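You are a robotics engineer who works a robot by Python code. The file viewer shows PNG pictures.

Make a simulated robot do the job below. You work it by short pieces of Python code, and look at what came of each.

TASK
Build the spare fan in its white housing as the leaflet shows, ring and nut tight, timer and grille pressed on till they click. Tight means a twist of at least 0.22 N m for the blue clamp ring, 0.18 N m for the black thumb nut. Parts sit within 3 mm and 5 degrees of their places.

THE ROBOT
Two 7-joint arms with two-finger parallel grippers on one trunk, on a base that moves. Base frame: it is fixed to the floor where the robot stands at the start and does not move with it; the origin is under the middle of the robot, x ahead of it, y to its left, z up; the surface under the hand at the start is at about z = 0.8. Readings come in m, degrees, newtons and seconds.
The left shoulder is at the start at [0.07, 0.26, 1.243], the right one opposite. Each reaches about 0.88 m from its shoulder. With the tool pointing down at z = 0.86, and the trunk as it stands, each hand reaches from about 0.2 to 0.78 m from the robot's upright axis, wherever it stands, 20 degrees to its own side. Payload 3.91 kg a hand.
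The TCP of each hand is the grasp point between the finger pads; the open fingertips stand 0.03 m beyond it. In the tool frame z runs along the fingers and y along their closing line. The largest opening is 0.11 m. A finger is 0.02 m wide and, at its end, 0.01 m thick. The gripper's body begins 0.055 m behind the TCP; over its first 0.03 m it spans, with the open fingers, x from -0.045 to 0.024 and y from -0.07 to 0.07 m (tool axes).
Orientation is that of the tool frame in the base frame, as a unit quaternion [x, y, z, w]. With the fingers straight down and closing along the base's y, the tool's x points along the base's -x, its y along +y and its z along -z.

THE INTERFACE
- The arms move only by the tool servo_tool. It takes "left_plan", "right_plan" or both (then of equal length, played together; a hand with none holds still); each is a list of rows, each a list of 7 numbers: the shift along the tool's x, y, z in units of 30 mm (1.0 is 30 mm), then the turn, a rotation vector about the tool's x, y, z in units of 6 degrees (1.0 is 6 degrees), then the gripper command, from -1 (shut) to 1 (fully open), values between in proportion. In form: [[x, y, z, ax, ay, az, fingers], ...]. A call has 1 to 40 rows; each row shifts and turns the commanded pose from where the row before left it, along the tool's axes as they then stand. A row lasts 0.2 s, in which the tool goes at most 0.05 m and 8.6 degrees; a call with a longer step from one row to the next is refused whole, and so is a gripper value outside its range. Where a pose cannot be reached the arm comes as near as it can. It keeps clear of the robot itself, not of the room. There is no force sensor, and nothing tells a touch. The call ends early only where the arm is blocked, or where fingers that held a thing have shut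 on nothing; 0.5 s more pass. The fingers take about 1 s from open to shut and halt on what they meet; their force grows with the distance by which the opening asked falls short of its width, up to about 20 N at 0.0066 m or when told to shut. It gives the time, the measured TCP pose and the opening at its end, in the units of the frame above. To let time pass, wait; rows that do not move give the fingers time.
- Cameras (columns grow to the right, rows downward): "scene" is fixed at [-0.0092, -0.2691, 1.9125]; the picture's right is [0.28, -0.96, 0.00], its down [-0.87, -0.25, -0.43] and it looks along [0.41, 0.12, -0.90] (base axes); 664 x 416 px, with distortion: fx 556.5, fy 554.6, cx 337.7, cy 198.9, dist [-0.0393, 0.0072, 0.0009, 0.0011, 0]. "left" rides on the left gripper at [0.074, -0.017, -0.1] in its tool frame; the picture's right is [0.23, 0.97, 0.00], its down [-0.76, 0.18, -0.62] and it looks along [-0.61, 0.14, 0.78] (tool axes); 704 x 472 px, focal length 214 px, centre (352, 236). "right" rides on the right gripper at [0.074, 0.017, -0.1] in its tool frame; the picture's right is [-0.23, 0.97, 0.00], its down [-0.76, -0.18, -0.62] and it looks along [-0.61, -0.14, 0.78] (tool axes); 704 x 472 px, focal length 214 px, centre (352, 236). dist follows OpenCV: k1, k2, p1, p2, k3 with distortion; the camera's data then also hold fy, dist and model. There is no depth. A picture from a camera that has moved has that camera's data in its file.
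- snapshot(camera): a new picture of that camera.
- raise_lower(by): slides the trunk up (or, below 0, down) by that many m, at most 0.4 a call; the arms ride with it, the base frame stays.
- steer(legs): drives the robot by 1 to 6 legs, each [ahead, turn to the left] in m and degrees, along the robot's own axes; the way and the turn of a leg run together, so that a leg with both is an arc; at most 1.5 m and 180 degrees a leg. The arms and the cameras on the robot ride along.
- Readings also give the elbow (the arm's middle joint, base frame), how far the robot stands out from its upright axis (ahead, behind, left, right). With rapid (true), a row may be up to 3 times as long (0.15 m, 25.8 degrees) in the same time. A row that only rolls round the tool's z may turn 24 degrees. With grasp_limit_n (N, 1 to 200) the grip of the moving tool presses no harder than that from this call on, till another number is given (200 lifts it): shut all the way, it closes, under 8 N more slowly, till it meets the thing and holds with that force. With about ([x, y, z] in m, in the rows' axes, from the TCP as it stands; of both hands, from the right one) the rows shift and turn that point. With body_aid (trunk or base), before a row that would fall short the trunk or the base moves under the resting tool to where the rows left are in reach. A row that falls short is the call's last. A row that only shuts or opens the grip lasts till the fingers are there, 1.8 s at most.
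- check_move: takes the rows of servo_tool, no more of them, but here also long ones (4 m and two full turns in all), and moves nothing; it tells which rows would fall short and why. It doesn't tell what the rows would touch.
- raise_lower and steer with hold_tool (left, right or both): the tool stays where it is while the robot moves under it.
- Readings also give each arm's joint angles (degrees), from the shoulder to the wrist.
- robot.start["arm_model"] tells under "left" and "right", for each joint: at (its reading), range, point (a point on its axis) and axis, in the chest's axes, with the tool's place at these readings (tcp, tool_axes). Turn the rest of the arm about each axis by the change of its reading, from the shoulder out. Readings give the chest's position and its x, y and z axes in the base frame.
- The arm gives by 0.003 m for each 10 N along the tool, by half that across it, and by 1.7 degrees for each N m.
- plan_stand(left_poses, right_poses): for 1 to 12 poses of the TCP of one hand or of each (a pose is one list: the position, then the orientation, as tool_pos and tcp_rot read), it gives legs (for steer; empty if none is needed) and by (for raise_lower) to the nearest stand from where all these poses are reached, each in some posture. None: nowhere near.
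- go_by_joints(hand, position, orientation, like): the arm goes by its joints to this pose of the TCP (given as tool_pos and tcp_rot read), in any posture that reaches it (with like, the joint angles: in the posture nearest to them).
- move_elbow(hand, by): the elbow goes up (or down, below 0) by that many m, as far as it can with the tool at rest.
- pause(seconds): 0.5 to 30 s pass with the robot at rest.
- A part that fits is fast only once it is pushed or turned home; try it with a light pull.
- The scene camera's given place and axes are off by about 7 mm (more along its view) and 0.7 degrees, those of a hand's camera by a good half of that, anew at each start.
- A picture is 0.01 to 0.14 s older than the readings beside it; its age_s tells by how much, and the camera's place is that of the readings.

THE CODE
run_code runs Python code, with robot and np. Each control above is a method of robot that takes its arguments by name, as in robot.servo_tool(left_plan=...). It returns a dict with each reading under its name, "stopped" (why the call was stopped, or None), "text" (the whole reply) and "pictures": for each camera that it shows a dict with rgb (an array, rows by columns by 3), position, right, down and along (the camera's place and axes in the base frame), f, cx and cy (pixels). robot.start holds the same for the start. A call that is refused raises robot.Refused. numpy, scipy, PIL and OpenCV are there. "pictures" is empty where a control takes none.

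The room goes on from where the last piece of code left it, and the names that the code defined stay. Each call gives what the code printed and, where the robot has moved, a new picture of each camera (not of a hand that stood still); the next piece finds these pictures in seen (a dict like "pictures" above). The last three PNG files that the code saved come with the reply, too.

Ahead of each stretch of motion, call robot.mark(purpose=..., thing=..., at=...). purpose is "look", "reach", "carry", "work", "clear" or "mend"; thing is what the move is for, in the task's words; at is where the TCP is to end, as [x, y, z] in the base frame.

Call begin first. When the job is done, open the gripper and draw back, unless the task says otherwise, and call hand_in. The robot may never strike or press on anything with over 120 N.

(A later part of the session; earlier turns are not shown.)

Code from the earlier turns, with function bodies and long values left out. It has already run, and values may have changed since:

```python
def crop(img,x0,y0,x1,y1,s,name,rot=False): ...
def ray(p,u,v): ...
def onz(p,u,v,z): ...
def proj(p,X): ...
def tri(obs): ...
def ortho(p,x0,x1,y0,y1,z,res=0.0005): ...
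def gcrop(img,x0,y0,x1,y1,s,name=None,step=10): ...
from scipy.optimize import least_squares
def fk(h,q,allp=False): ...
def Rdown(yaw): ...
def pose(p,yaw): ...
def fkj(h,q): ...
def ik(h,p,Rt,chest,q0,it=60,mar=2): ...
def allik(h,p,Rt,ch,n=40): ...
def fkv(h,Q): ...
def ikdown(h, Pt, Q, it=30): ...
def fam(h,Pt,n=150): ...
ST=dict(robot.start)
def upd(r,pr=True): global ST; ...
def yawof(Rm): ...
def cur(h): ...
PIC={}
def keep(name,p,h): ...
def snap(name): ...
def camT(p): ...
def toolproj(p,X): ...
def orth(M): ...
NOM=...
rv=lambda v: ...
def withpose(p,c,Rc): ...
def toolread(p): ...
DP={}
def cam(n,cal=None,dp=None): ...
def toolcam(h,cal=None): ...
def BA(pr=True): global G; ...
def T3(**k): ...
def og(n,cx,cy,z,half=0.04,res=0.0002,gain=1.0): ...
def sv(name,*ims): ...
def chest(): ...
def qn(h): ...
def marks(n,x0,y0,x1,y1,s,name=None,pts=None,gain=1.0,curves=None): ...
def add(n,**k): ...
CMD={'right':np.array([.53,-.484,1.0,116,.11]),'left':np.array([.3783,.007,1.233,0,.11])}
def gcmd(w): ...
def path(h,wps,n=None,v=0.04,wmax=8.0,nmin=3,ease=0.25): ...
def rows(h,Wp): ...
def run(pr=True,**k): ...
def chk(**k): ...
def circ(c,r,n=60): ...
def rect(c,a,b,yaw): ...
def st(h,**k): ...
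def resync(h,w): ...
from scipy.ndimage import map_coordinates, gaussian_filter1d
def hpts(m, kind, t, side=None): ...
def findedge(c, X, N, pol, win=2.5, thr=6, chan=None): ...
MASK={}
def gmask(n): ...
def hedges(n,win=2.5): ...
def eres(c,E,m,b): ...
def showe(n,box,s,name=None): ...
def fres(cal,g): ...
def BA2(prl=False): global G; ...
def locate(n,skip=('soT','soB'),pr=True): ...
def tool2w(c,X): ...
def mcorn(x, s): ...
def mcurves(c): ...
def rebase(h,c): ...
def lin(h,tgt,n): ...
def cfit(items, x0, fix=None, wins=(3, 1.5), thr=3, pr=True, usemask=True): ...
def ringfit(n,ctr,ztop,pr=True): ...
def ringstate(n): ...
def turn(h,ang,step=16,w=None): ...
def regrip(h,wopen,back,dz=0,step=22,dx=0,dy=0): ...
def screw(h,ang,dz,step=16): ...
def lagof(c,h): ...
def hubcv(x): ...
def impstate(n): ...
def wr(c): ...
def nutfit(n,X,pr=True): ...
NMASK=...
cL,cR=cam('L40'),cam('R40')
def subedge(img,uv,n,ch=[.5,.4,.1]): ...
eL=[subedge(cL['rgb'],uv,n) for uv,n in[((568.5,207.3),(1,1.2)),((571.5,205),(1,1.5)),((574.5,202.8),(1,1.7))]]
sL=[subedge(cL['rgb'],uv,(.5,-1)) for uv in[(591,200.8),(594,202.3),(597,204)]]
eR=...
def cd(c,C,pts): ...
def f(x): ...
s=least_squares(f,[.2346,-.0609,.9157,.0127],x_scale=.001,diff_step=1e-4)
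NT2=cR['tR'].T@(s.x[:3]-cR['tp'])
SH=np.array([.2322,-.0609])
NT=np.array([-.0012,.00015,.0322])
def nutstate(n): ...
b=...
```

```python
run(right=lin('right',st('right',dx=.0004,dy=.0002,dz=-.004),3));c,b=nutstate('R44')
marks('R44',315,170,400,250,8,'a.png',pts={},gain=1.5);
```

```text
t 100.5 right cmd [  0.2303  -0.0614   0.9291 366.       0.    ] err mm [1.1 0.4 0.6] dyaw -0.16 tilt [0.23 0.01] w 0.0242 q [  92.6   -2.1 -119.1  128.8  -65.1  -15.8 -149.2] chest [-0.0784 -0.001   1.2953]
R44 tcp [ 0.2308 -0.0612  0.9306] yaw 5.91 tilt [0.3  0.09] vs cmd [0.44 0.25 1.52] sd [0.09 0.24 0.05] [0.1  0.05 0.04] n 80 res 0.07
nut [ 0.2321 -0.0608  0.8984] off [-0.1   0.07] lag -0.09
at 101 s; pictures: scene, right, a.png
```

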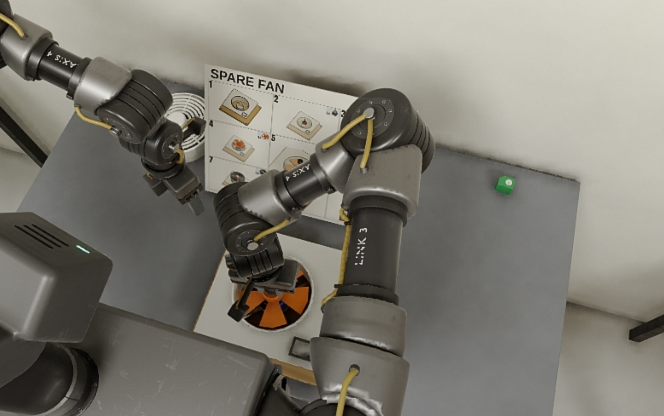

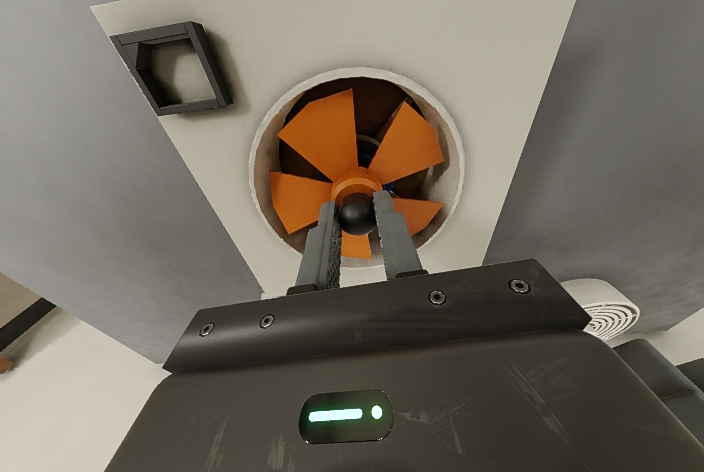

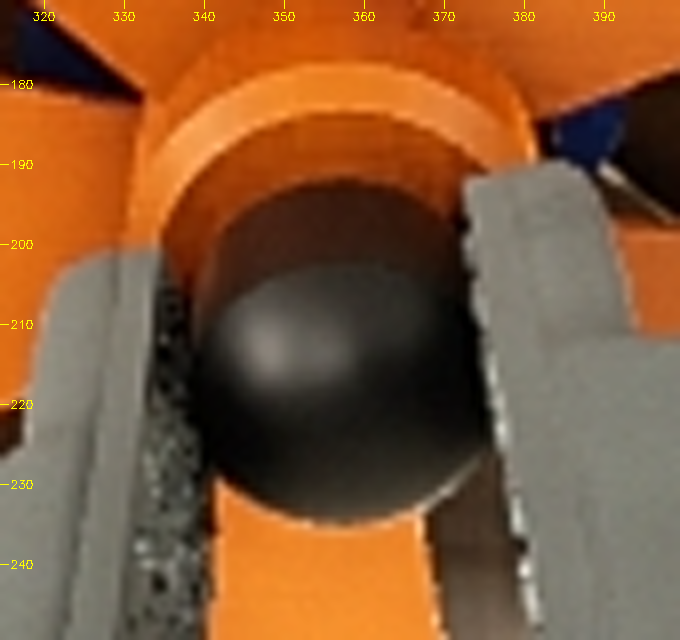

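```python
robot.mark(purpose='work',thing='black thumb nut',at=[float(SH[0]),float(SH[1]),.926])
run(right=lin('right',st('right',dz=-.002),2));c,b=nutstate('R45')
def turn_about(h,ang,pt,step=16,**k):
    W=turn(h,ang,step);p0=CMD[h][:3]+Rdown(CMD[h][3])@pt
    r=run(pr=False,**{h:W},about=[float(v) for v in pt],**k)
    CMD[h][:3]=p0-Rdown(CMD[h][3])@pt;print('t',ST['time'],'w',ST[h+'_gripper_width'],'q',qn(h),'cmd',CMD[h])
if b[2]>.8977:
    try:
        turn_about('right',-120,NT*[1,0,0]);c,b=nutstate('R46')
        marks('R46',315,170,400,250,8,'a.png',pts={},gain=1.5)
    except robot.Refused as ex: print(ex)
```

```text
t 101.1 right cmd [  0.2303  -0.0614   0.9271 366.       0.    ] err mm [1.1 0.3 2.6] dyaw -0.16 tilt [0.23 0.01] w 0.0242 q [  92.6   -2.1 -119.1  128.7  -65.1  -15.9 -149.3] chest [-0.0804 -0.0001  1.2959]
R45 tcp [ 0.2306 -0.0613  0.9302] yaw 5.94 tilt [0.33 0.06] vs cmd [0.32 0.12 3.12] sd [0.09 0.26 0.05] [0.11 0.05 0.04] n 80 res 0.07
nut [ 0.232 -0.061  0.898] off [-0.2  -0.09] lag -0.06
t 103.4 w 0.0242 q [  91.8   -1.7 -117.4  128.1  -67.   -15.   -30.1] cmd [  0.232   -0.0602   0.9271 246.       0.    ]
R46 tcp [ 0.2324 -0.0598  0.9298] yaw -113.49 tilt [ 0.21 -0.35] vs cmd [0.41 0.42 2.7 ] sd [0.18 0.11 0.06] [0.07 0.09 0.03] n 60 res 0.06
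nut [ 0.2322 -0.0611  0.8976] off [-0.02 -0.23] lag 0.51
at 103 s; pictures: scene, right, a.png
```

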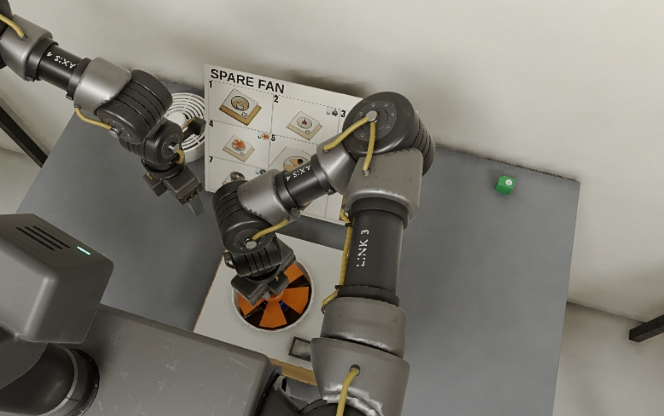

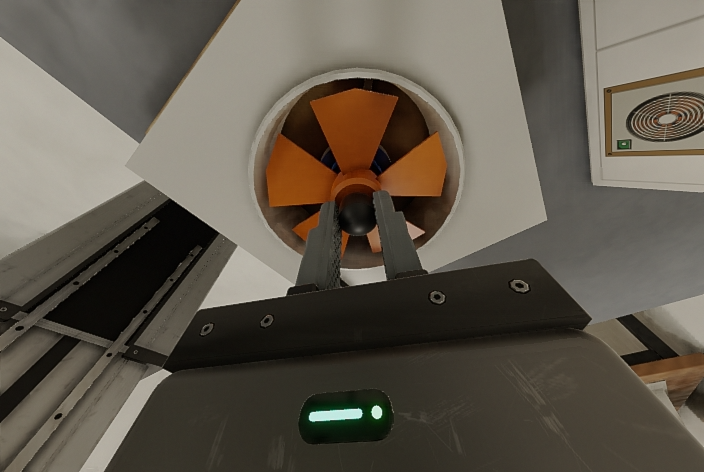

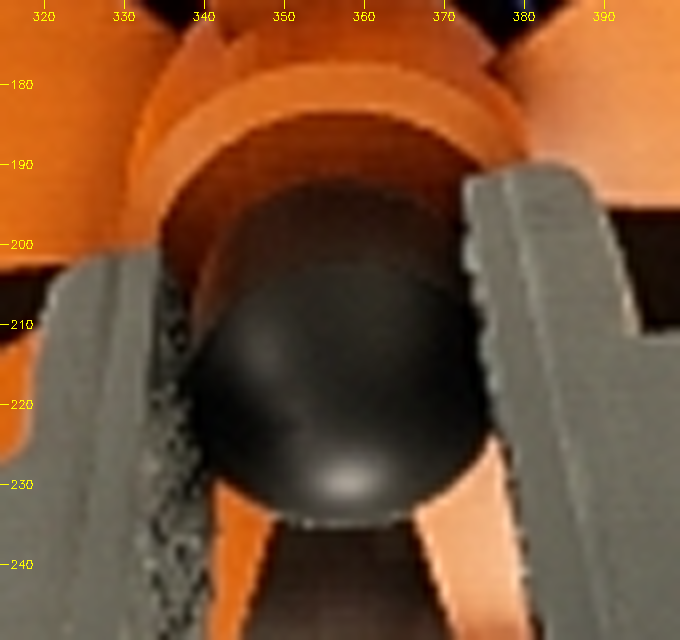

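```python
turn_about('right',-192,NT*[1,0,0],step=20);c,b=nutstate('R47');snap('L47');DP['L47']=DP['L40']
sv('b.png',marks('R47',315,170,400,250,8,pts={},gain=1.5),marks('L47',525,170,615,240,9,pts={}))
```

```text
t 106.0 w 0.0242 q [  89.2   -0.1 -114.   128.7  -71.6  -15.2  162.2] cmd [ 0.2308 -0.0623  0.9271 54.      0.    ]
R47 tcp [ 0.2312 -0.0622  0.929 ] yaw 55.08 tilt [-0.01 -0.24] vs cmd [0.44 0.07 1.97] sd [0.13 0.29 0.21] [0.12 0.1  0.05] n 56 res 0.05
nut [ 0.2318 -0.0613  0.8968] off [-0.4  -0.35] lag 1.08
at 106 s; pictures: scene, right, b.png
```

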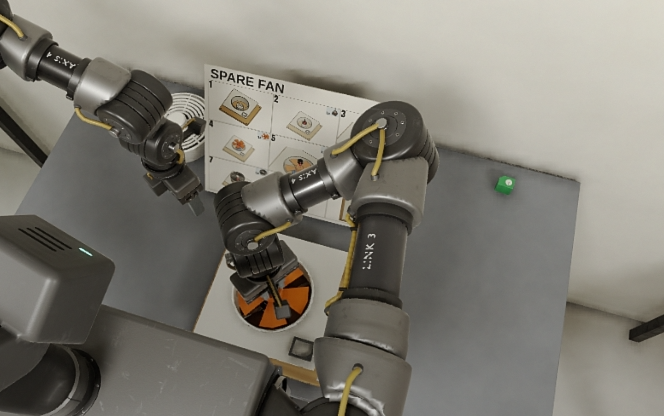

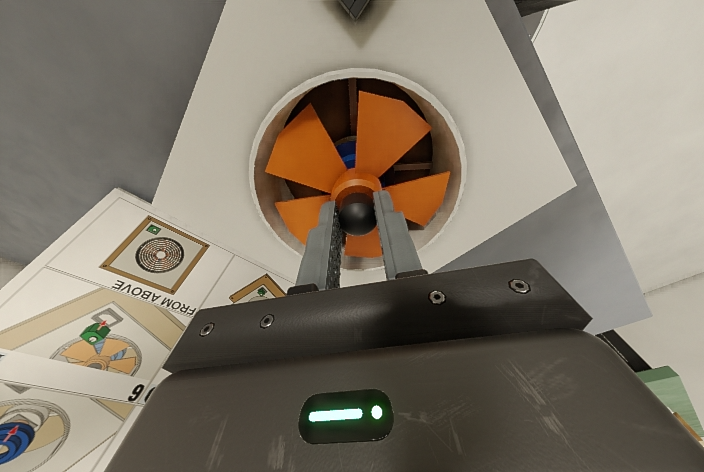

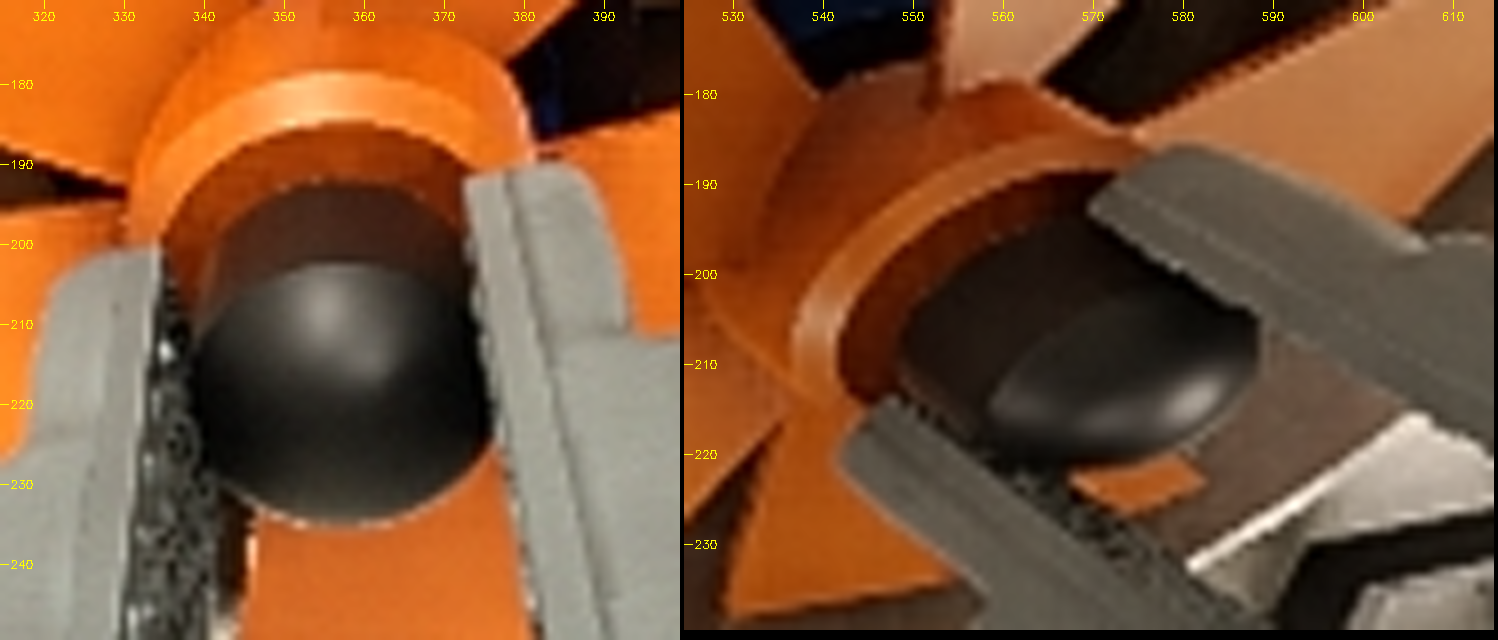

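```python
def seq(h,*fs):
    sav=CMD[h].copy();out=[]
    for f_ in fs:
        W=np.atleast_2d(f_());out.append(W);CMD[h]=W[-1].copy()
    CMD[h]=sav;return np.vstack(out)
W=seq('right',lambda:st('right',w=.033),lambda:st('right',x=.2318,y=-.0611,dyaw=7),lambda:turn('right',309,22),lambda:st('right',w=0))
run(right=W);c,b=nutstate('R48')
def nutz(n):
    # height of the nut's shoulder, with its axis on the shaft
    x=cfit([(n,0,0,'all',None)],[*SH,.0128,NZ[0]],fix={0:1e-5,1:1e-5,2:1e-5},wins=(2.5,1.2),thr=1.5,pr=False,usemask=False);return x[3]
NZ=[.9125]
print([(n,round(nutz(n)*1e3,2)) for n in('R45','R46','R47','L47','R48')])
run(right=screw('right',-160,-.001,18));c,b=nutstate('R49');print(nutz('R49'))
```

```text
t 111.0 right cmd [  0.2318  -0.0611   0.9271 370.       0.    ] err mm [ 1.3  1.6 -0.4] dyaw -0.02 tilt [0.45 0.15] w 0.0242 q [  93.    -2.2 -119.4  128.5  -64.5  -15.7 -153.6] chest [-0.0784  0.      1.2932]
R48 tcp [ 0.2321 -0.061   0.928 ] yaw 10.02 tilt [0.38 0.07] vs cmd [0.3  0.15 0.96] sd [0.11 0.38 0.05] [0.15 0.05 0.04] n 68 res 0.07
nut [ 0.2335 -0.0606  0.8958] off [1.27 0.34] lag 0.02
[('R45', np.float64(911.85)), ('R46', np.float64(912.22)), ('R47', np.float64(910.15)), ('L47', np.float64(911.62)), ('R48', np.float64(910.58))]
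t 113.7 right cmd [  0.2318  -0.0611   0.9261 210.       0.    ] err mm [1.1 1.7 0.1] dyaw 0.13 tilt [ 0.17 -0.19] w 0.0241 q [  90.5   -1.1 -116.7  128.1  -68.4  -15.7    6. ] chest [-0.0789  0.0001  1.2946]
R49 tcp [ 0.2314 -0.0609  0.9276] yaw -149.68 tilt [ 0.2  -0.36] vs cmd [-0.43  0.16  1.5 ] sd [0.1  0.27 0.07] [0.11 0.06 0.04] n 59 res 0.07
nut [ 0.2305 -0.0619  0.8954] off [-1.68 -0.98] lag 0.32
0.9113374518455751
at 114 s; pictures: scene, right
```

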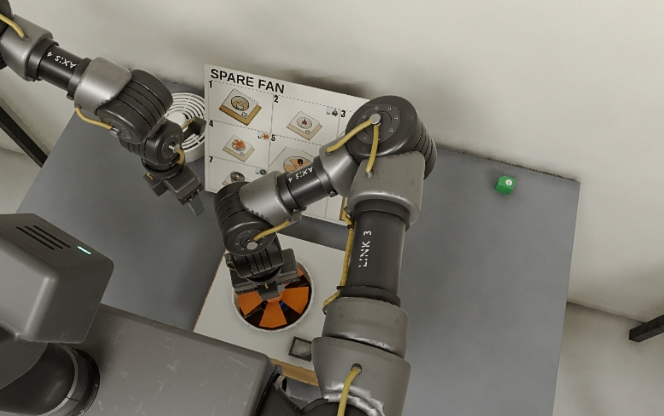

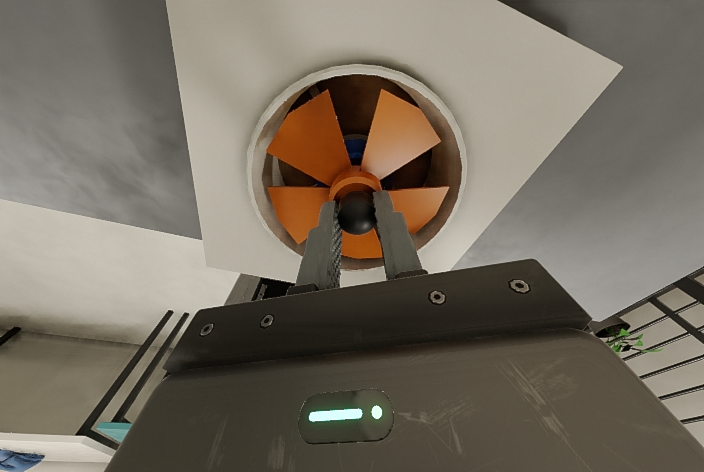

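```python
run(right=turn('right',-156,18));c,b=nutstate('R50');snap('L50');DP['L50']=DP['L40']
def prof(n):
    im=PIC[n]['rgb'].astype(float)[:,354:360].mean(1)@np.array([.5,.4,.1]);v=np.arange(168,242,.05);d=gaussian_filter1d(np.interp(v,np.arange(len(im)),im),14,order=1)*20
    from scipy.signal import find_peaks
    k,_=find_peaks(np.abs(d),height=2.5);return [(round(float(v[i]),2),round(float(d[i]))) for i in k]
for n in('R45','R46','R47','R48','R49','R50'): print(n,prof(n))
sv('b.png',marks('L47',525,170,615,240,8,pts={}),marks('L50',525,170,615,240,8,pts={}))
```

```text
t 116.4 right cmd [ 0.2318 -0.0611  0.9261 54.      0.    ] err mm [-0.1 -0.6  0.3] dyaw 0.16 tilt [ 0.05 -0.1 ] w 0.0241 q [  88.7   -0.1 -114.5  128.   -71.2  -15.8  161.6] chest [-0.079   0.0005  1.2942]
R50 tcp [ 0.2323 -0.0607  0.9271] yaw 54.19 tilt [ 0.06 -0.1 ] vs cmd [0.49 0.44 0.99] sd [0.13 0.29 0.21] [0.13 0.1  0.05] n 55 res 0.08
nut [ 0.2329 -0.0597  0.8949] off [0.7  1.25] lag 0.19
R45 [(172.7, 3), (177.6, 12), (183.8, -18), (187.8, -3), (191.8, -23), (202.7, 3), (206.55, 3), (209.95, 4), (216.65, -8), (234.75, 30)]
R46 [(169.9, 3), (172.1, 3), (177.3, 12), (183.5, -25), (188.1, -4), (191.75, -9), (227.75, 12), (231.55, -15), (235.6, -19)]
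R47 [(172.95, 4), (178.5, 22), (184.85, -34), (192.25, -15), (202.6, 19), (216.35, -8), (234.55, 18)]
R48 [(176.5, 13), (182.7, -19), (186.05, -3), (190.55, -23), (201.45, 3), (208.5, 4), (215.15, -8), (234.25, 33)]
R49 [(171.0, 5), (176.25, 14), (182.5, -31), (190.45, -11), (222.3, 4), (234.35, 35)]
R50 [(171.65, 5), (177.45, 27), (181.45, 3), (183.6, -40), (186.4, -4), (190.5, -20), (201.25, 17), (203.85, 6), (215.75, -8), (233.9, 22), (235.95, -3)]
at 116 s; pictures: scene, right, b.png
```

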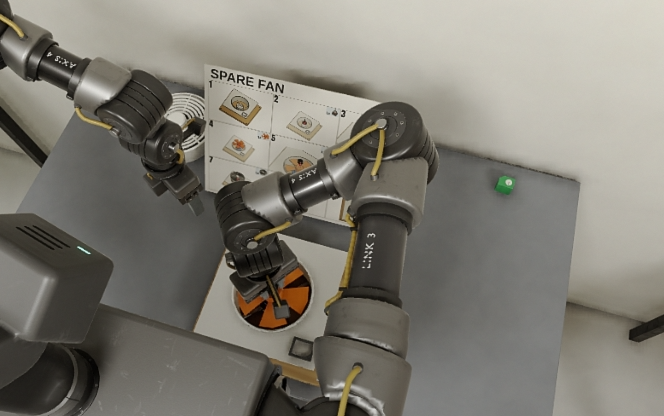

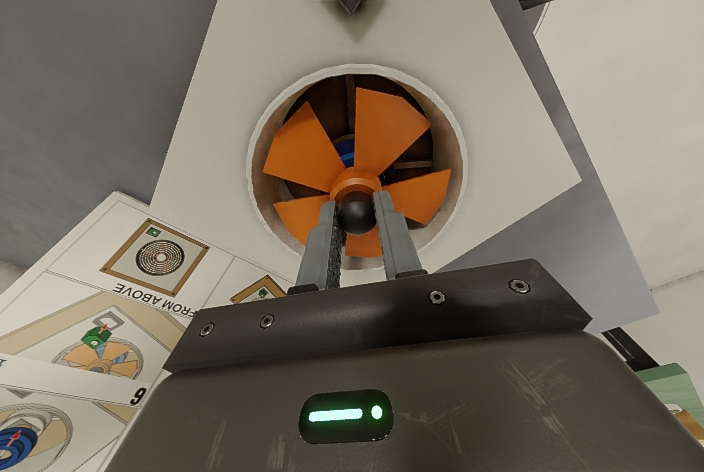

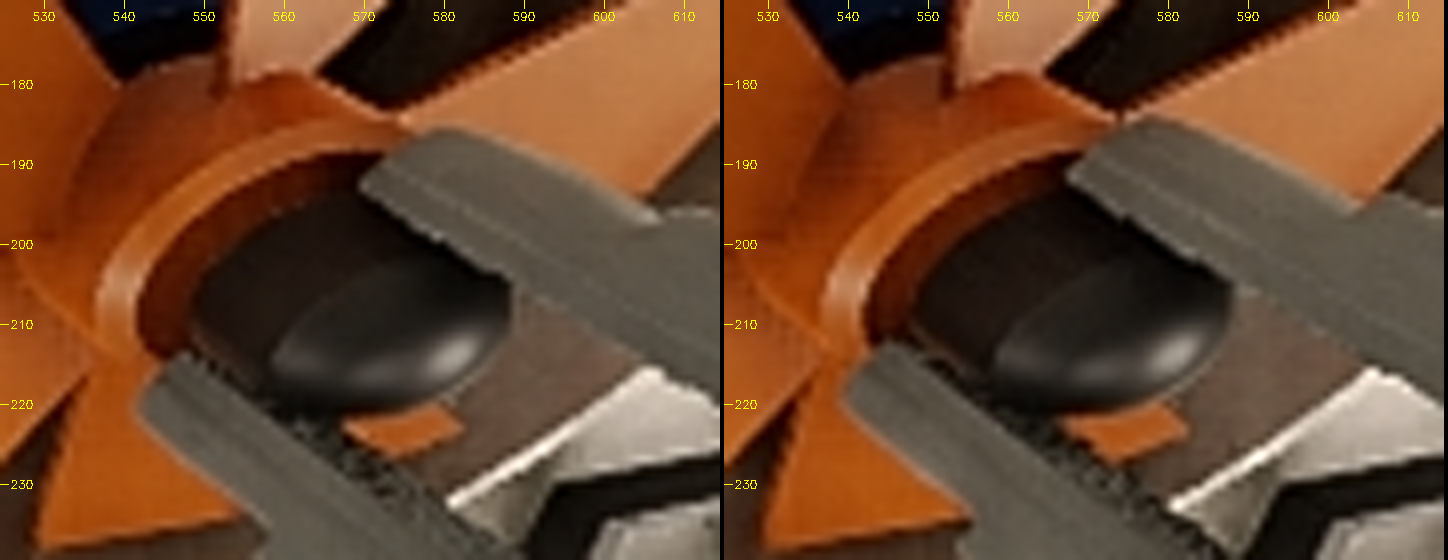

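```python
NT=np.array([0,.0001,.0311])
W=seq('right',lambda:st('right',w=.033),lambda:turn('right',316,23),lambda:st('right',w=0))
run(right=W);c,b=nutstate('R51')
run(right=screw('right',-316,-.0005,20));c,b=nutstate('R52');snap('L52');DP['L52']=DP['L40']
for n in('R51','R52'): print(n,prof(n))
sv('b.png',marks('L50',525,170,615,240,8,pts={}),marks('L52',525,170,615,240,8,pts={}))
```

```text
t 121.0 right cmd [  0.2318  -0.0611   0.9261 370.       0.    ] err mm [-0.3  0.   0.3] dyaw 0.21 tilt [0.34 0.03] w 0.0242 q [  92.5   -2.1 -119.4  128.2  -64.8  -15.9 -154.1] chest [-0.0791  0.0004  1.2944]
R51 tcp [ 0.2316 -0.0611  0.9263] yaw 10.22 tilt [0.32 0.06] vs cmd [-0.21  0.01  0.26] sd [0.13 0.37 0.05] [0.15 0.05 0.04] n 66 res 0.06
nut [ 0.2317 -0.061   0.8952] off [-0.46 -0.06] lag 0.22
t 125.0 right cmd [ 0.2318 -0.0611  0.9256 54.      0.    ] err mm [-1.  -1.2  0.3] dyaw 0.16 tilt [-0.05 -0.15] w 0.0242 q [  88.8   -0.4 -114.9  127.9  -70.9  -15.8  161.8] chest [-0.079  -0.0002  1.2937]
R52 tcp [ 0.2322 -0.0626  0.924 ] yaw 54.53 tilt [-0.45  0.35] vs cmd [ 0.36 -1.46 -1.53] sd [0.13 0.12 0.06] [0.07 0.07 0.03] n 70 res 0.07
nut [ 0.2318 -0.0623  0.8929] off [-0.37 -1.42] lag 0.53
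R51 [(168.85, 3), (178.5, 13), (184.55, -22), (191.65, -26), (209.95, 4), (216.7, -7), (235.35, 31)]
R52 [(179.3, 19), (185.6, -39), (191.7, -18), (202.55, 17), (205.45, 5), (216.3, -7), (235.15, 20)]
at 125 s; pictures: scene, b.png
```

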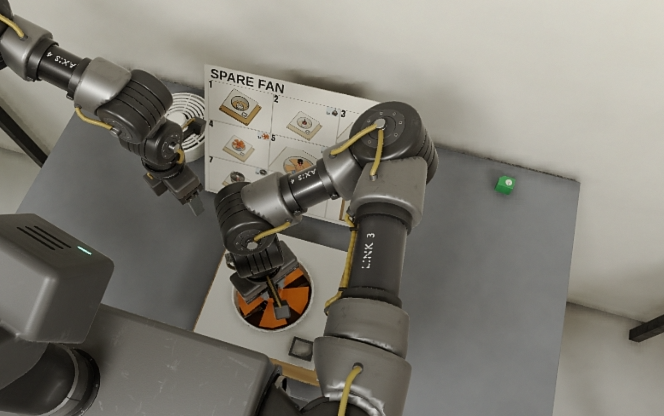

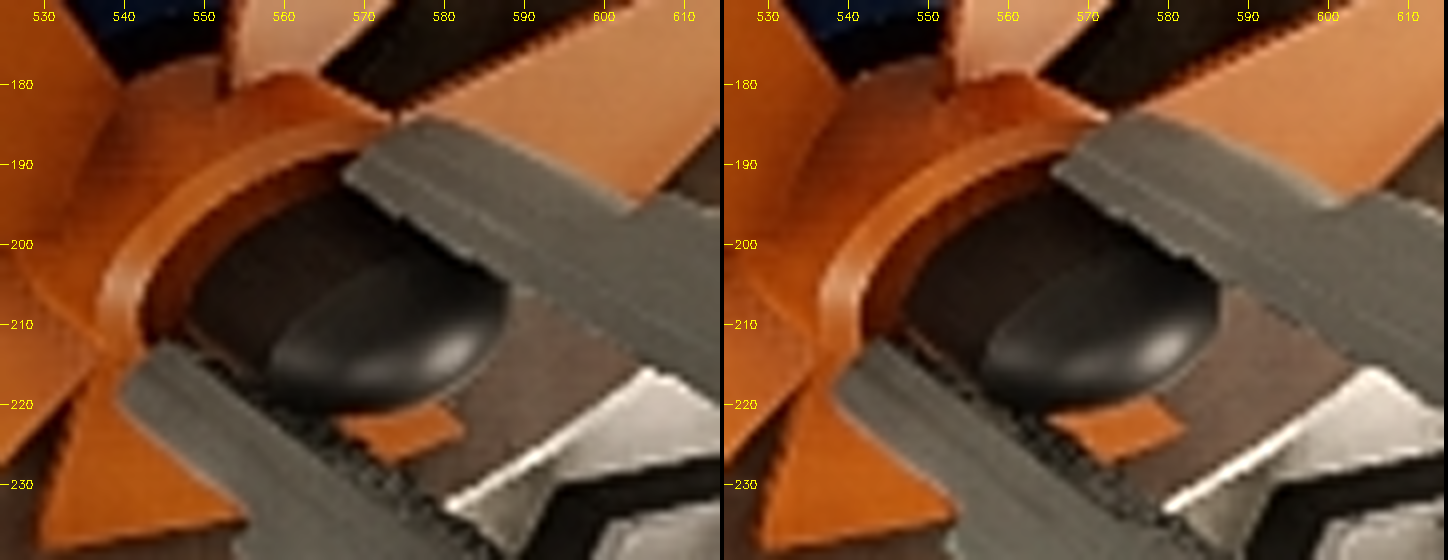

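```python
W=seq('right',lambda:st('right',w=.033),lambda:st('right',dz=.001,dyaw=7),lambda:turn('right',309,23),lambda:st('right',w=0))
run(right=W);c,b=nutstate('R53')
run(right=screw('right',-316,-.0008,20));c,b=nutstate('R54');snap('L54');DP['L54']=DP['L40']
for n in('R53','R54'): print(n,prof(n))
sv('b.png',marks('L52',525,170,615,240,8,pts={}),marks('L54',525,170,615,240,8,pts={}))
showe('R54',(0,0,704,330),2,'a.png');
```

```text
t 129.8 right cmd [  0.2318  -0.0611   0.9266 370.       0.    ] err mm [-1.1  0.7  0.2] dyaw 0.21 tilt [ 0.24 -0.09] w 0.0244 q [  92.8   -2.4 -119.3  128.4  -64.9  -15.7 -153.7] chest [-0.079  -0.0002  1.2937]
R53 tcp [ 0.2315 -0.0611  0.9274] yaw 10.36 tilt [ 0.39 -0.11] vs cmd [-0.35 -0.03  0.82] sd [0.13 0.37 0.05] [0.15 0.05 0.04] n 67 res 0.07
nut [ 0.2316 -0.0611  0.8963] off [-0.55 -0.2 ] lag 0.36
t 133.8 right cmd [ 0.2318 -0.0611  0.9258 54.      0.    ] err mm [0.9 0.4 1.3] dyaw 0.00 tilt [0.2 0.1] w 0.0244 q [  88.2    0.2 -114.   128.2  -71.9  -16.1  161.7] chest [-0.0792  0.0002  1.2936]
R54 tcp [ 0.2318 -0.0615  0.9263] yaw 54.88 tilt [0.11 0.14] vs cmd [ 0.03 -0.35  0.58] sd [0.13 0.28 0.21] [0.12 0.1  0.05] n 56 res 0.06
nut [ 0.2318 -0.0613  0.8952] off [-0.39 -0.42] lag 0.88
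R53 [(177.6, 10), (184.25, -17), (190.55, -26), (201.45, 3), (208.55, 4), (215.1, -8), (233.55, 28)]
R54 [(178.55, 21), (184.9, -27), (190.45, -19), (201.25, 14), (203.95, 5), (211.8, -5), (215.1, -7), (233.3, 16)]
at 134 s; pictures: scene, b.png, a.png
```

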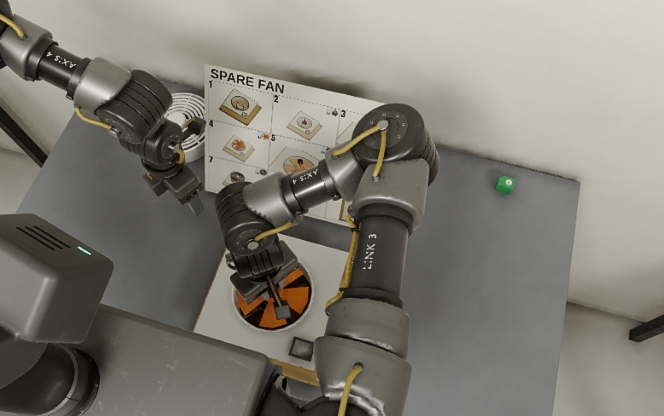

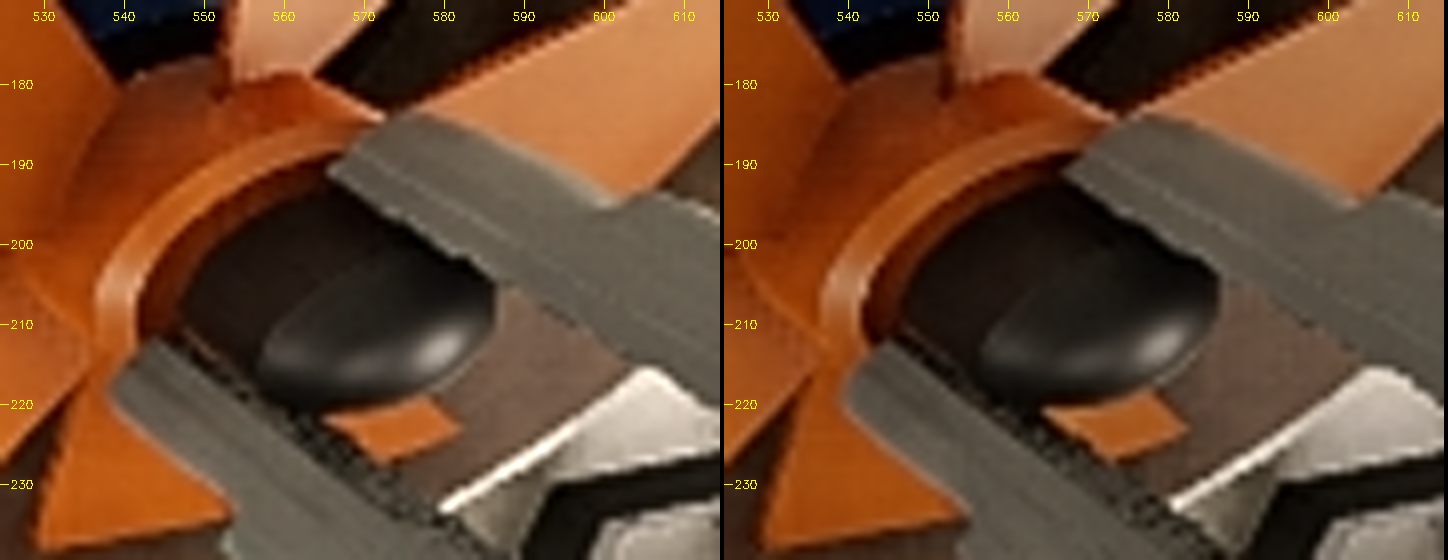

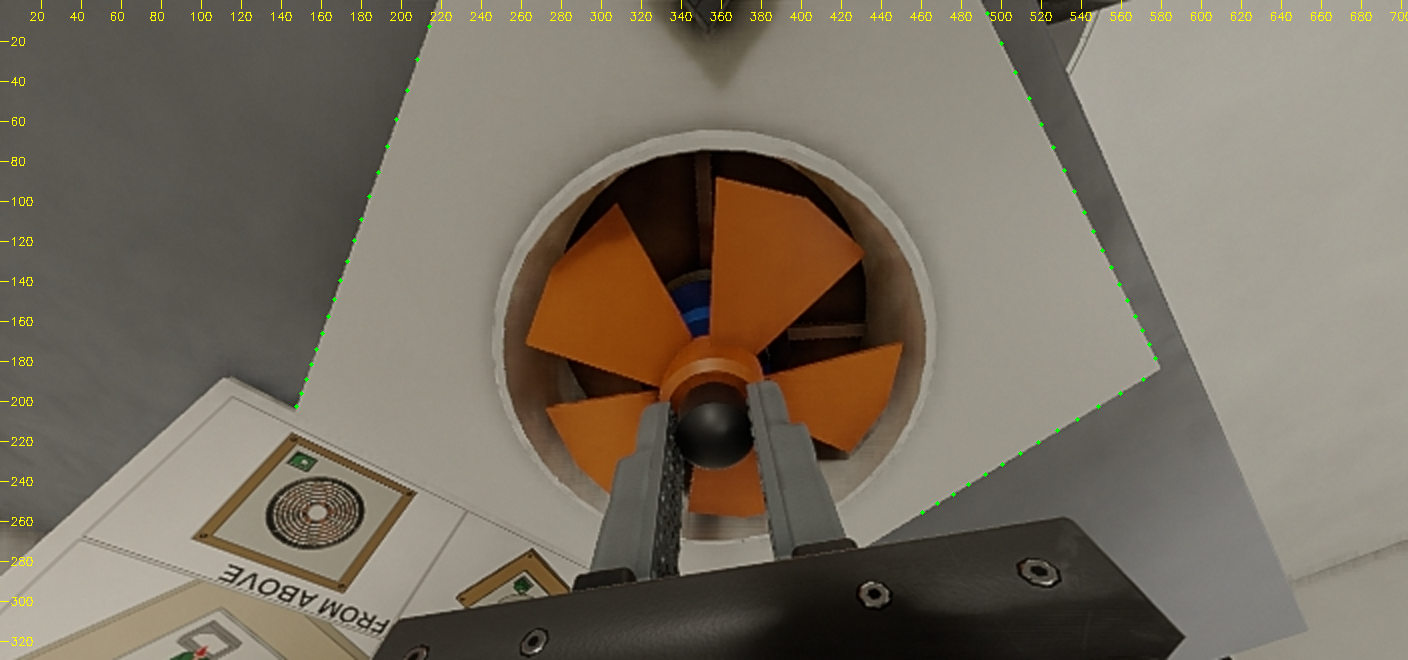

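```python
W=seq('right',lambda:st('right',w=.033),lambda:turn('right',316,23),lambda:st('right',w=0))
run(right=W);c,b=nutstate('R55')
run(right=turn('right',-160,16));c,b=nutstate('R56')
for n in('R49','R55','R56'): print(n,prof(n))
```

```text
t 138.4 right cmd [  0.2318  -0.0611   0.9258 370.       0.    ] err mm [1.5 0.8 0.2] dyaw 0.33 tilt [ 0.12 -0.1 ] w 0.0244 q [  92.8   -2.2 -119.5  128.2  -64.4  -15.6 -154.2] chest [-0.0789  0.0006  1.2922]
R55 tcp [ 0.2325 -0.0608  0.9259] yaw 10.30 tilt [ 0.26 -0.09] vs cmd [0.68 0.3  0.12] sd [0.12 0.38 0.05] [0.15 0.05 0.04] n 68 res 0.07
nut [ 0.2326 -0.0607  0.8948] off [0.41 0.15] lag 0.30
t 141.0 right cmd [  0.2318  -0.0611   0.9258 210.       0.    ] err mm [0.1 0.  0.3] dyaw 0.02 tilt [ 0.14 -0.08] w 0.0245 q [  90.7   -1.2 -117.   128.1  -68.   -15.7    6. ] chest [-0.0788  0.0002  1.2921]
R56 tcp [ 0.2312 -0.0613  0.9255] yaw -149.31 tilt [ 0.03 -0.22] vs cmd [-0.56 -0.21 -0.29] sd [0.1  0.27 0.06] [0.11 0.06 0.04] n 59 res 0.08
nut [ 0.2313 -0.0615  0.8944] off [-0.89 -0.62] lag 0.69
R49 [(171.0, 5), (176.25, 14), (182.5, -31), (190.45, -11), (222.3, 4), (234.35, 35)]
R55 [(172.65, 3), (177.5, 12), (183.65, -18), (189.6, -29), (200.55, 3), (207.5, 3), (209.7, 3), (214.2, -7), (233.3, 31)]
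R56 [(169.45, 3), (172.0, 5), (176.65, 13), (183.45, -30), (189.55, -16), (195.2, 3), (221.65, 4), (228.05, -3), (233.4, 36)]
at 141 s; pictures: scene, right
```

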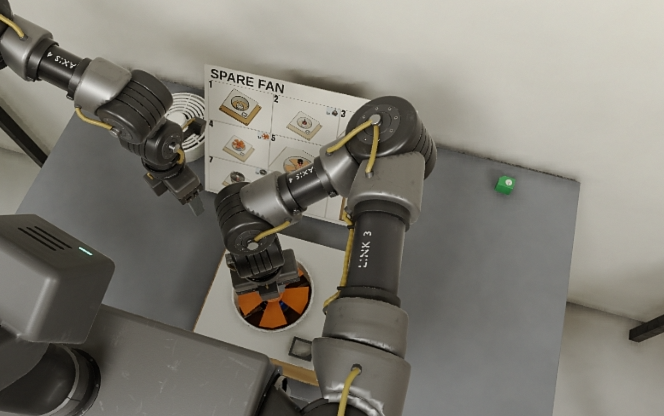

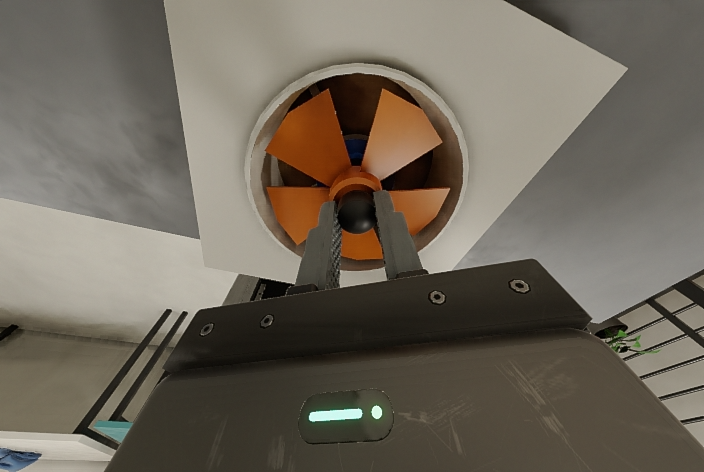

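```python
run(right=turn('right',-156,16));c,b=nutstate('R57');snap('L57');DP['L57']=DP['L40']
for n in('R54','R57'): print(n,prof(n))
sv('b.png',marks('L54',525,170,615,240,8,pts={}),marks('L57',525,170,615,240,8,pts={}))
```

```text
t 143.6 right cmd [ 0.2318 -0.0611  0.9258 54.      0.    ] err mm [0.4 0.  0.3] dyaw 0.41 tilt [ 0.36 -0.2 ] w 0.0253 q [  88.9   -0.2 -114.5  128.3  -71.2  -16.   161.7] chest [-0.0775 -0.0002  1.2911]
R57 tcp [ 0.232  -0.0609  0.9255] yaw 55.00 tilt [ 0.24 -0.03] vs cmd [ 0.19  0.18 -0.23] sd [0.13 0.29 0.22] [0.12 0.1  0.05] n 55 res 0.06
nut [ 0.232  -0.0609  0.8944] off [-0.16  0.01] lag 1.00
R54 [(178.55, 21), (184.9, -27), (190.45, -19), (201.25, 14), (203.95, 5), (211.8, -5), (215.1, -7), (233.3, 16)]
R57 [(173.05, 3), (178.55, 22), (185.35, -33), (190.5, -21), (201.15, 15), (215.95, -7), (233.3, 19)]
at 144 s; pictures: scene, right, b.png
```

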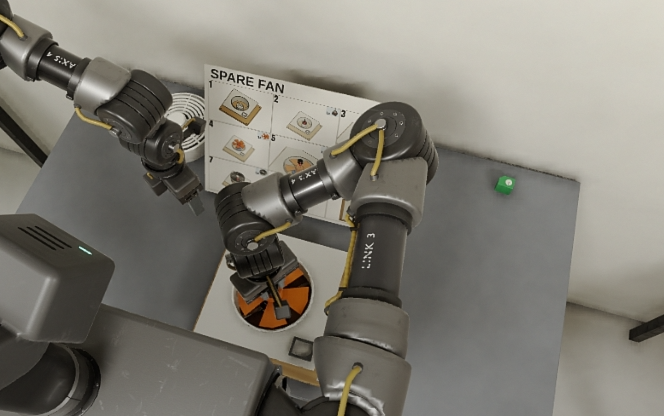

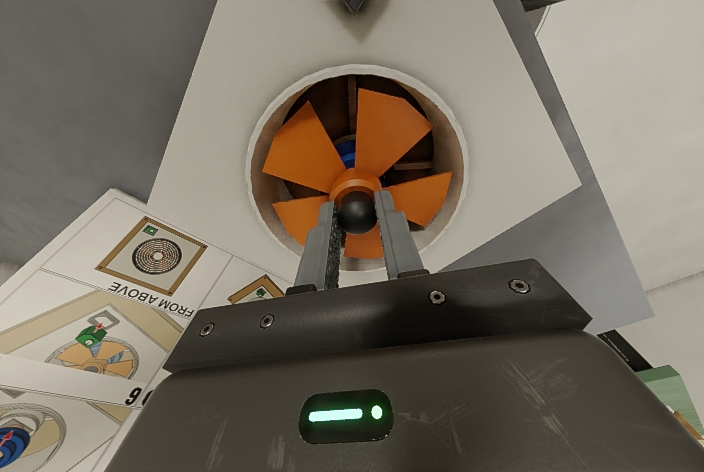

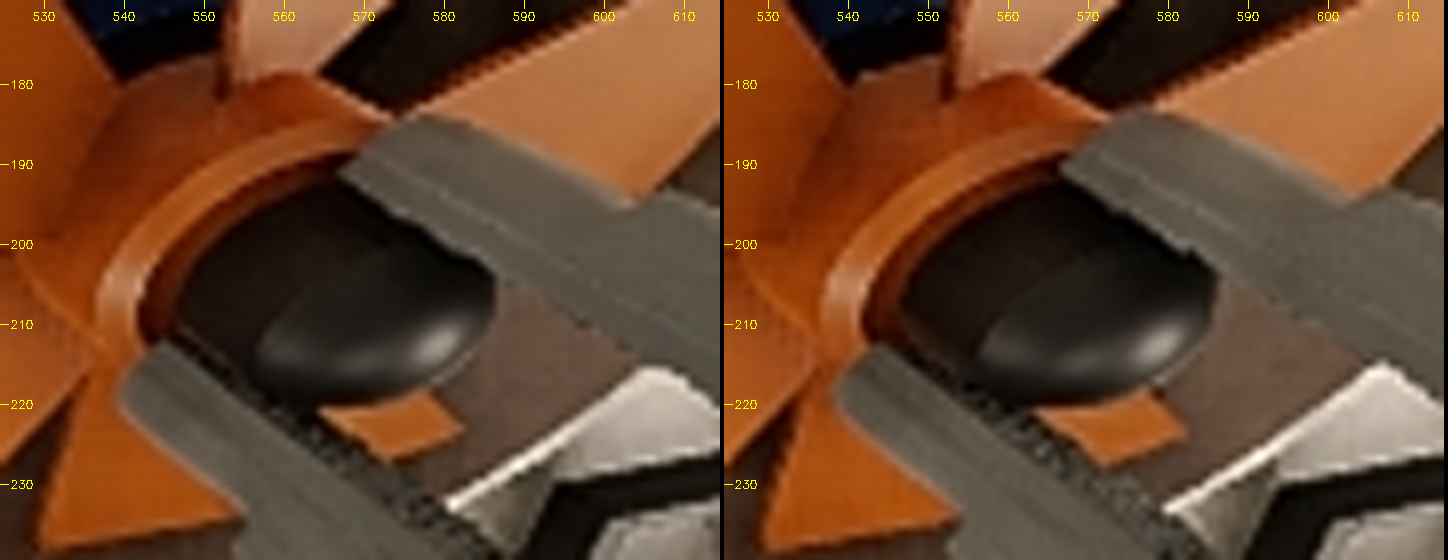

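```python
c,b=nutstate('R58');print(PIC['R57']['age_s'],PIC['R58']['age_s'],ST['time'])
robot.mark(purpose='clear',thing='black thumb nut',at=[.2318,-.0611,.96])
run(right=np.array([st('right',w=.04)]));c,b=nutstate('R59')
for n in('R58','R59'): print(n,prof(n))
```

```text
R58 tcp [ 0.232  -0.0609  0.9255] yaw 55.00 tilt [ 0.24 -0.03] vs cmd [ 0.19  0.17 -0.23] sd [0.13 0.29 0.22] [0.12 0.1  0.05] n 55 res 0.07
nut [ 0.232  -0.0609  0.8944] off [-0.16  0.01] lag 1.00
0.093 0.093 143.6
t 144.4 right cmd [ 0.2318 -0.0611  0.9258 54.      0.04  ] err mm [0.5 0.2 0.1] dyaw 0.10 tilt [ 0.21 -0.15] w 0.0402 q [  88.8   -0.2 -114.5  128.2  -71.2  -15.9  161.8] chest [-0.0778 -0.0001  1.2911]
R59 tcp [ 0.2321 -0.0607  0.9255] yaw 54.14 tilt [ 0.2  -0.12] vs cmd [ 0.27  0.37 -0.3 ] sd [0.13 0.29 0.22] [0.13 0.1  0.05] n 54 res 0.06
nut [ 0.2321 -0.0607  0.8944] off [-0.1   0.16] lag 0.14
R58 [(173.0, 3), (178.55, 22), (185.35, -32), (190.5, -20), (201.2, 15), (203.9, 5), (215.4, -8), (233.3, 19)]
R59 [(173.4, 3), (178.55, 21), (185.4, -37), (190.55, -19), (201.3, 16), (215.6, -7), (227.85, 3), (233.5, 20), (239.5, 3)]
at 144 s; pictures: scene, right
```

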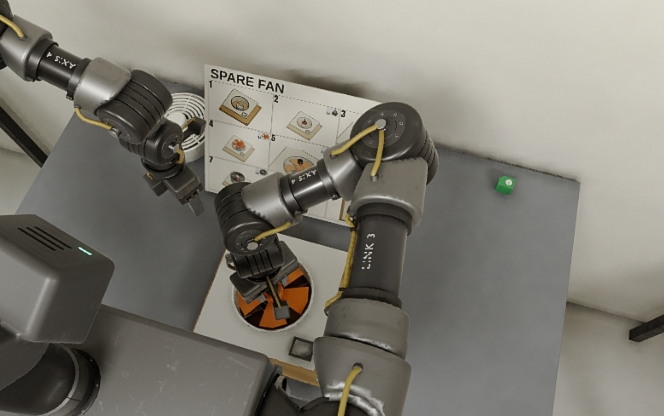

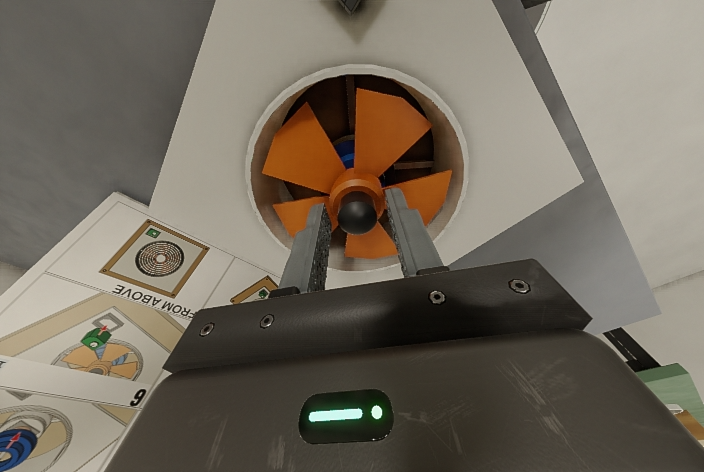

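```python
for n,y in [('R46',246),('R47',54),('R49',210),('R50',54),('R52',54),('R54',54),('R56',210),('R57',54),('R59',54),('L20',183),('L21',-9),('L23',213),('L24',103),('L25',-7),('L26',203),('L27',103)]:
    p=PIC[n];c_,Rc=camT(p);R2=orth(Rc)@NOM[p['h']][1].T;w=lambda R_:(yawof(R_)-y+180)%360-180
    print(n,'age',p['age_s'],'tool %.2f camdata %.2f picture %.2f'%(w(p['tR']),w(R2),w(cam(n)['tR'])),'w',p['w'])
```

```text
R46 age 0.114 tool 0.33 camdata 0.35 picture 0.51 w 0.0242
R47 age 0.102 tool 0.36 camdata 0.22 picture 1.08 w 0.0242
R49 age 0.099 tool 0.13 camdata 0.08 picture 0.32 w 0.0241
R50 age 0.086 tool 0.16 camdata 0.09 picture 0.19 w 0.0241
R52 age 0.113 tool 0.16 camdata 0.12 picture 0.53 w 0.0242
R54 age 0.105 tool 0.00 camdata 0.10 picture 0.88 w 0.0244
R56 age 0.105 tool 0.02 camdata 0.09 picture 0.69 w 0.0245
R57 age 0.093 tool 0.41 camdata 0.34 picture 1.00 w 0.0253
R59 age 0.089 tool 0.10 camdata 0.13 picture 0.14 w 0.0402
L20 age 0.089 tool 0.09 camdata 0.07 picture 0.12 w 0.0672
L21 age 0.109 tool 0.28 camdata 0.08 picture 0.66 w 0.0676
L23 age 0.109 tool -0.01 camdata -0.11 picture 0.22 w 0.0677
L24 age 0.098 tool -0.02 camdata -0.11 picture -0.07 w 0.0677
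L25 age 0.088 tool -0.11 camdata -0.13 picture -0.02 w 0.0677
L26 age 0.104 tool -0.04 camdata -0.03 picture 0.28 w 0.0672
L27 age 0.111 tool 1.06 camdata 1.02 picture 1.05 w 0.0679
at 144 s; pictures: none, as the robot has not moved
```

```python
robot.mark(purpose='work',thing='black thumb nut',at=[.2318,-.0611,.926])
def rlag(r,h='right'):
    p=r['pictures'][h] if h in r['pictures'] else robot.snapshot(camera=h)['pictures'][h]
    R2=orth(camT(p)[1])@NOM[h][1].T;w=lambda R_:(yawof(R_)-CMD[h][3]+180)%360-180
    a,b=w(cur(h)[1]),w(R2);print('yaw',CMD[h][3],'lag tool %.2f cam %.2f'%(a,b),'w',ST[h+'_gripper_width'],'q7',qn(h)[6]);return (a+b)/2
W=seq('right',lambda:turn('right',76,20),lambda:st('right',w=0))
l0=rlag(run(right=W,pr=False,grasp_limit_n=200))
for i in range(4):
    l=rlag(run(right=lin('right',st('right',dyaw=-10),2),pr=False))
    if l-0.11>0.45: break
c,b=nutstate('R60');print(prof('R60'))
```

```text
yaw 130.0 lag tool 0.46 cam 0.44 w 0.025 q7 85.3
yaw 120.0 lag tool 0.67 cam 0.68 w 0.0245 q7 95.4
R60 tcp [ 0.2323 -0.0581  0.9256] yaw 121.00 tilt [-0.28 -0.32] vs cmd [ 0.53  2.97 -0.18] sd [0.16 0.11 0.05] [0.05 0.08 0.03] n 69 res 0.08
nut [ 0.2321 -0.0584  0.8945] off [-0.11  2.54] lag 1.00
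[(172.5, 3), (177.4, 15), (183.65, -25), (189.55, -26), (218.2, -3), (225.45, 3), (232.7, 28)]
at 147 s; pictures: scene, right
```

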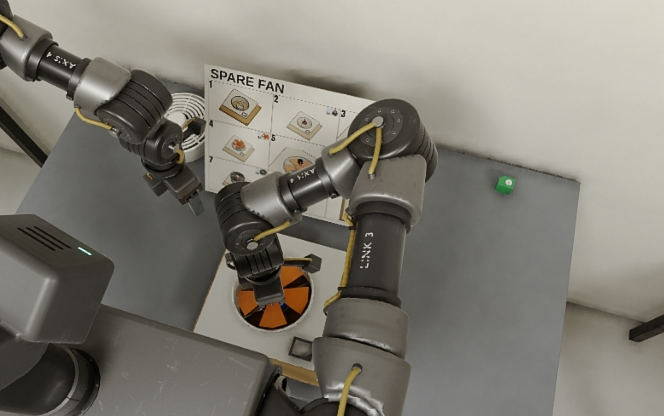

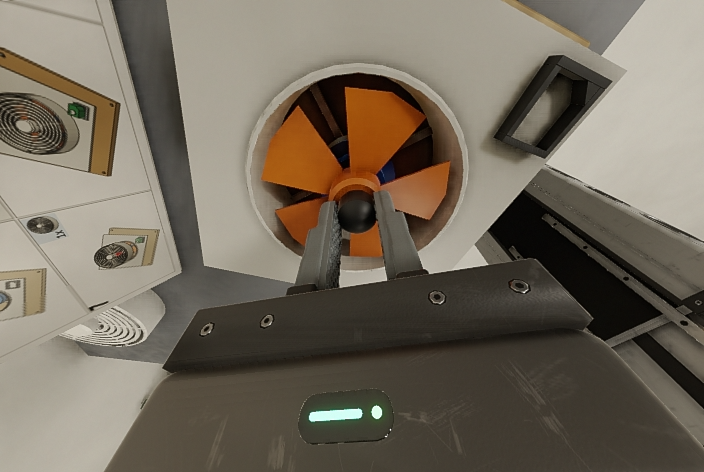

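```python
for i in range(4):
    l=rlag(run(right=lin('right',st('right',dyaw=-7),2),pr=False))
    if l-0.35>0.55: break
c,b=nutstate('R61');print(prof('R61'))
showe('R61',(0,0,704,330),2,'a.png');
```

```text
yaw 113.0 lag tool 1.08 cam 1.05 w 0.0241 q7 101.9
R61 tcp [ 0.2322 -0.0586  0.9257] yaw 114.82 tilt [-0.2  -0.26] vs cmd [ 0.43  2.53 -0.08] sd [0.24 0.52 0.09] [0.07 0.1  0.05] n 64 res 0.08
nut [ 0.232  -0.0588  0.8946] off [-0.16  2.15] lag 1.82
[(177.25, 14), (183.55, -28), (189.2, -22), (199.45, 5), (216.45, -3), (232.4, 29), (239.4, -6)]
at 148 s; pictures: scene, right, a.png
```

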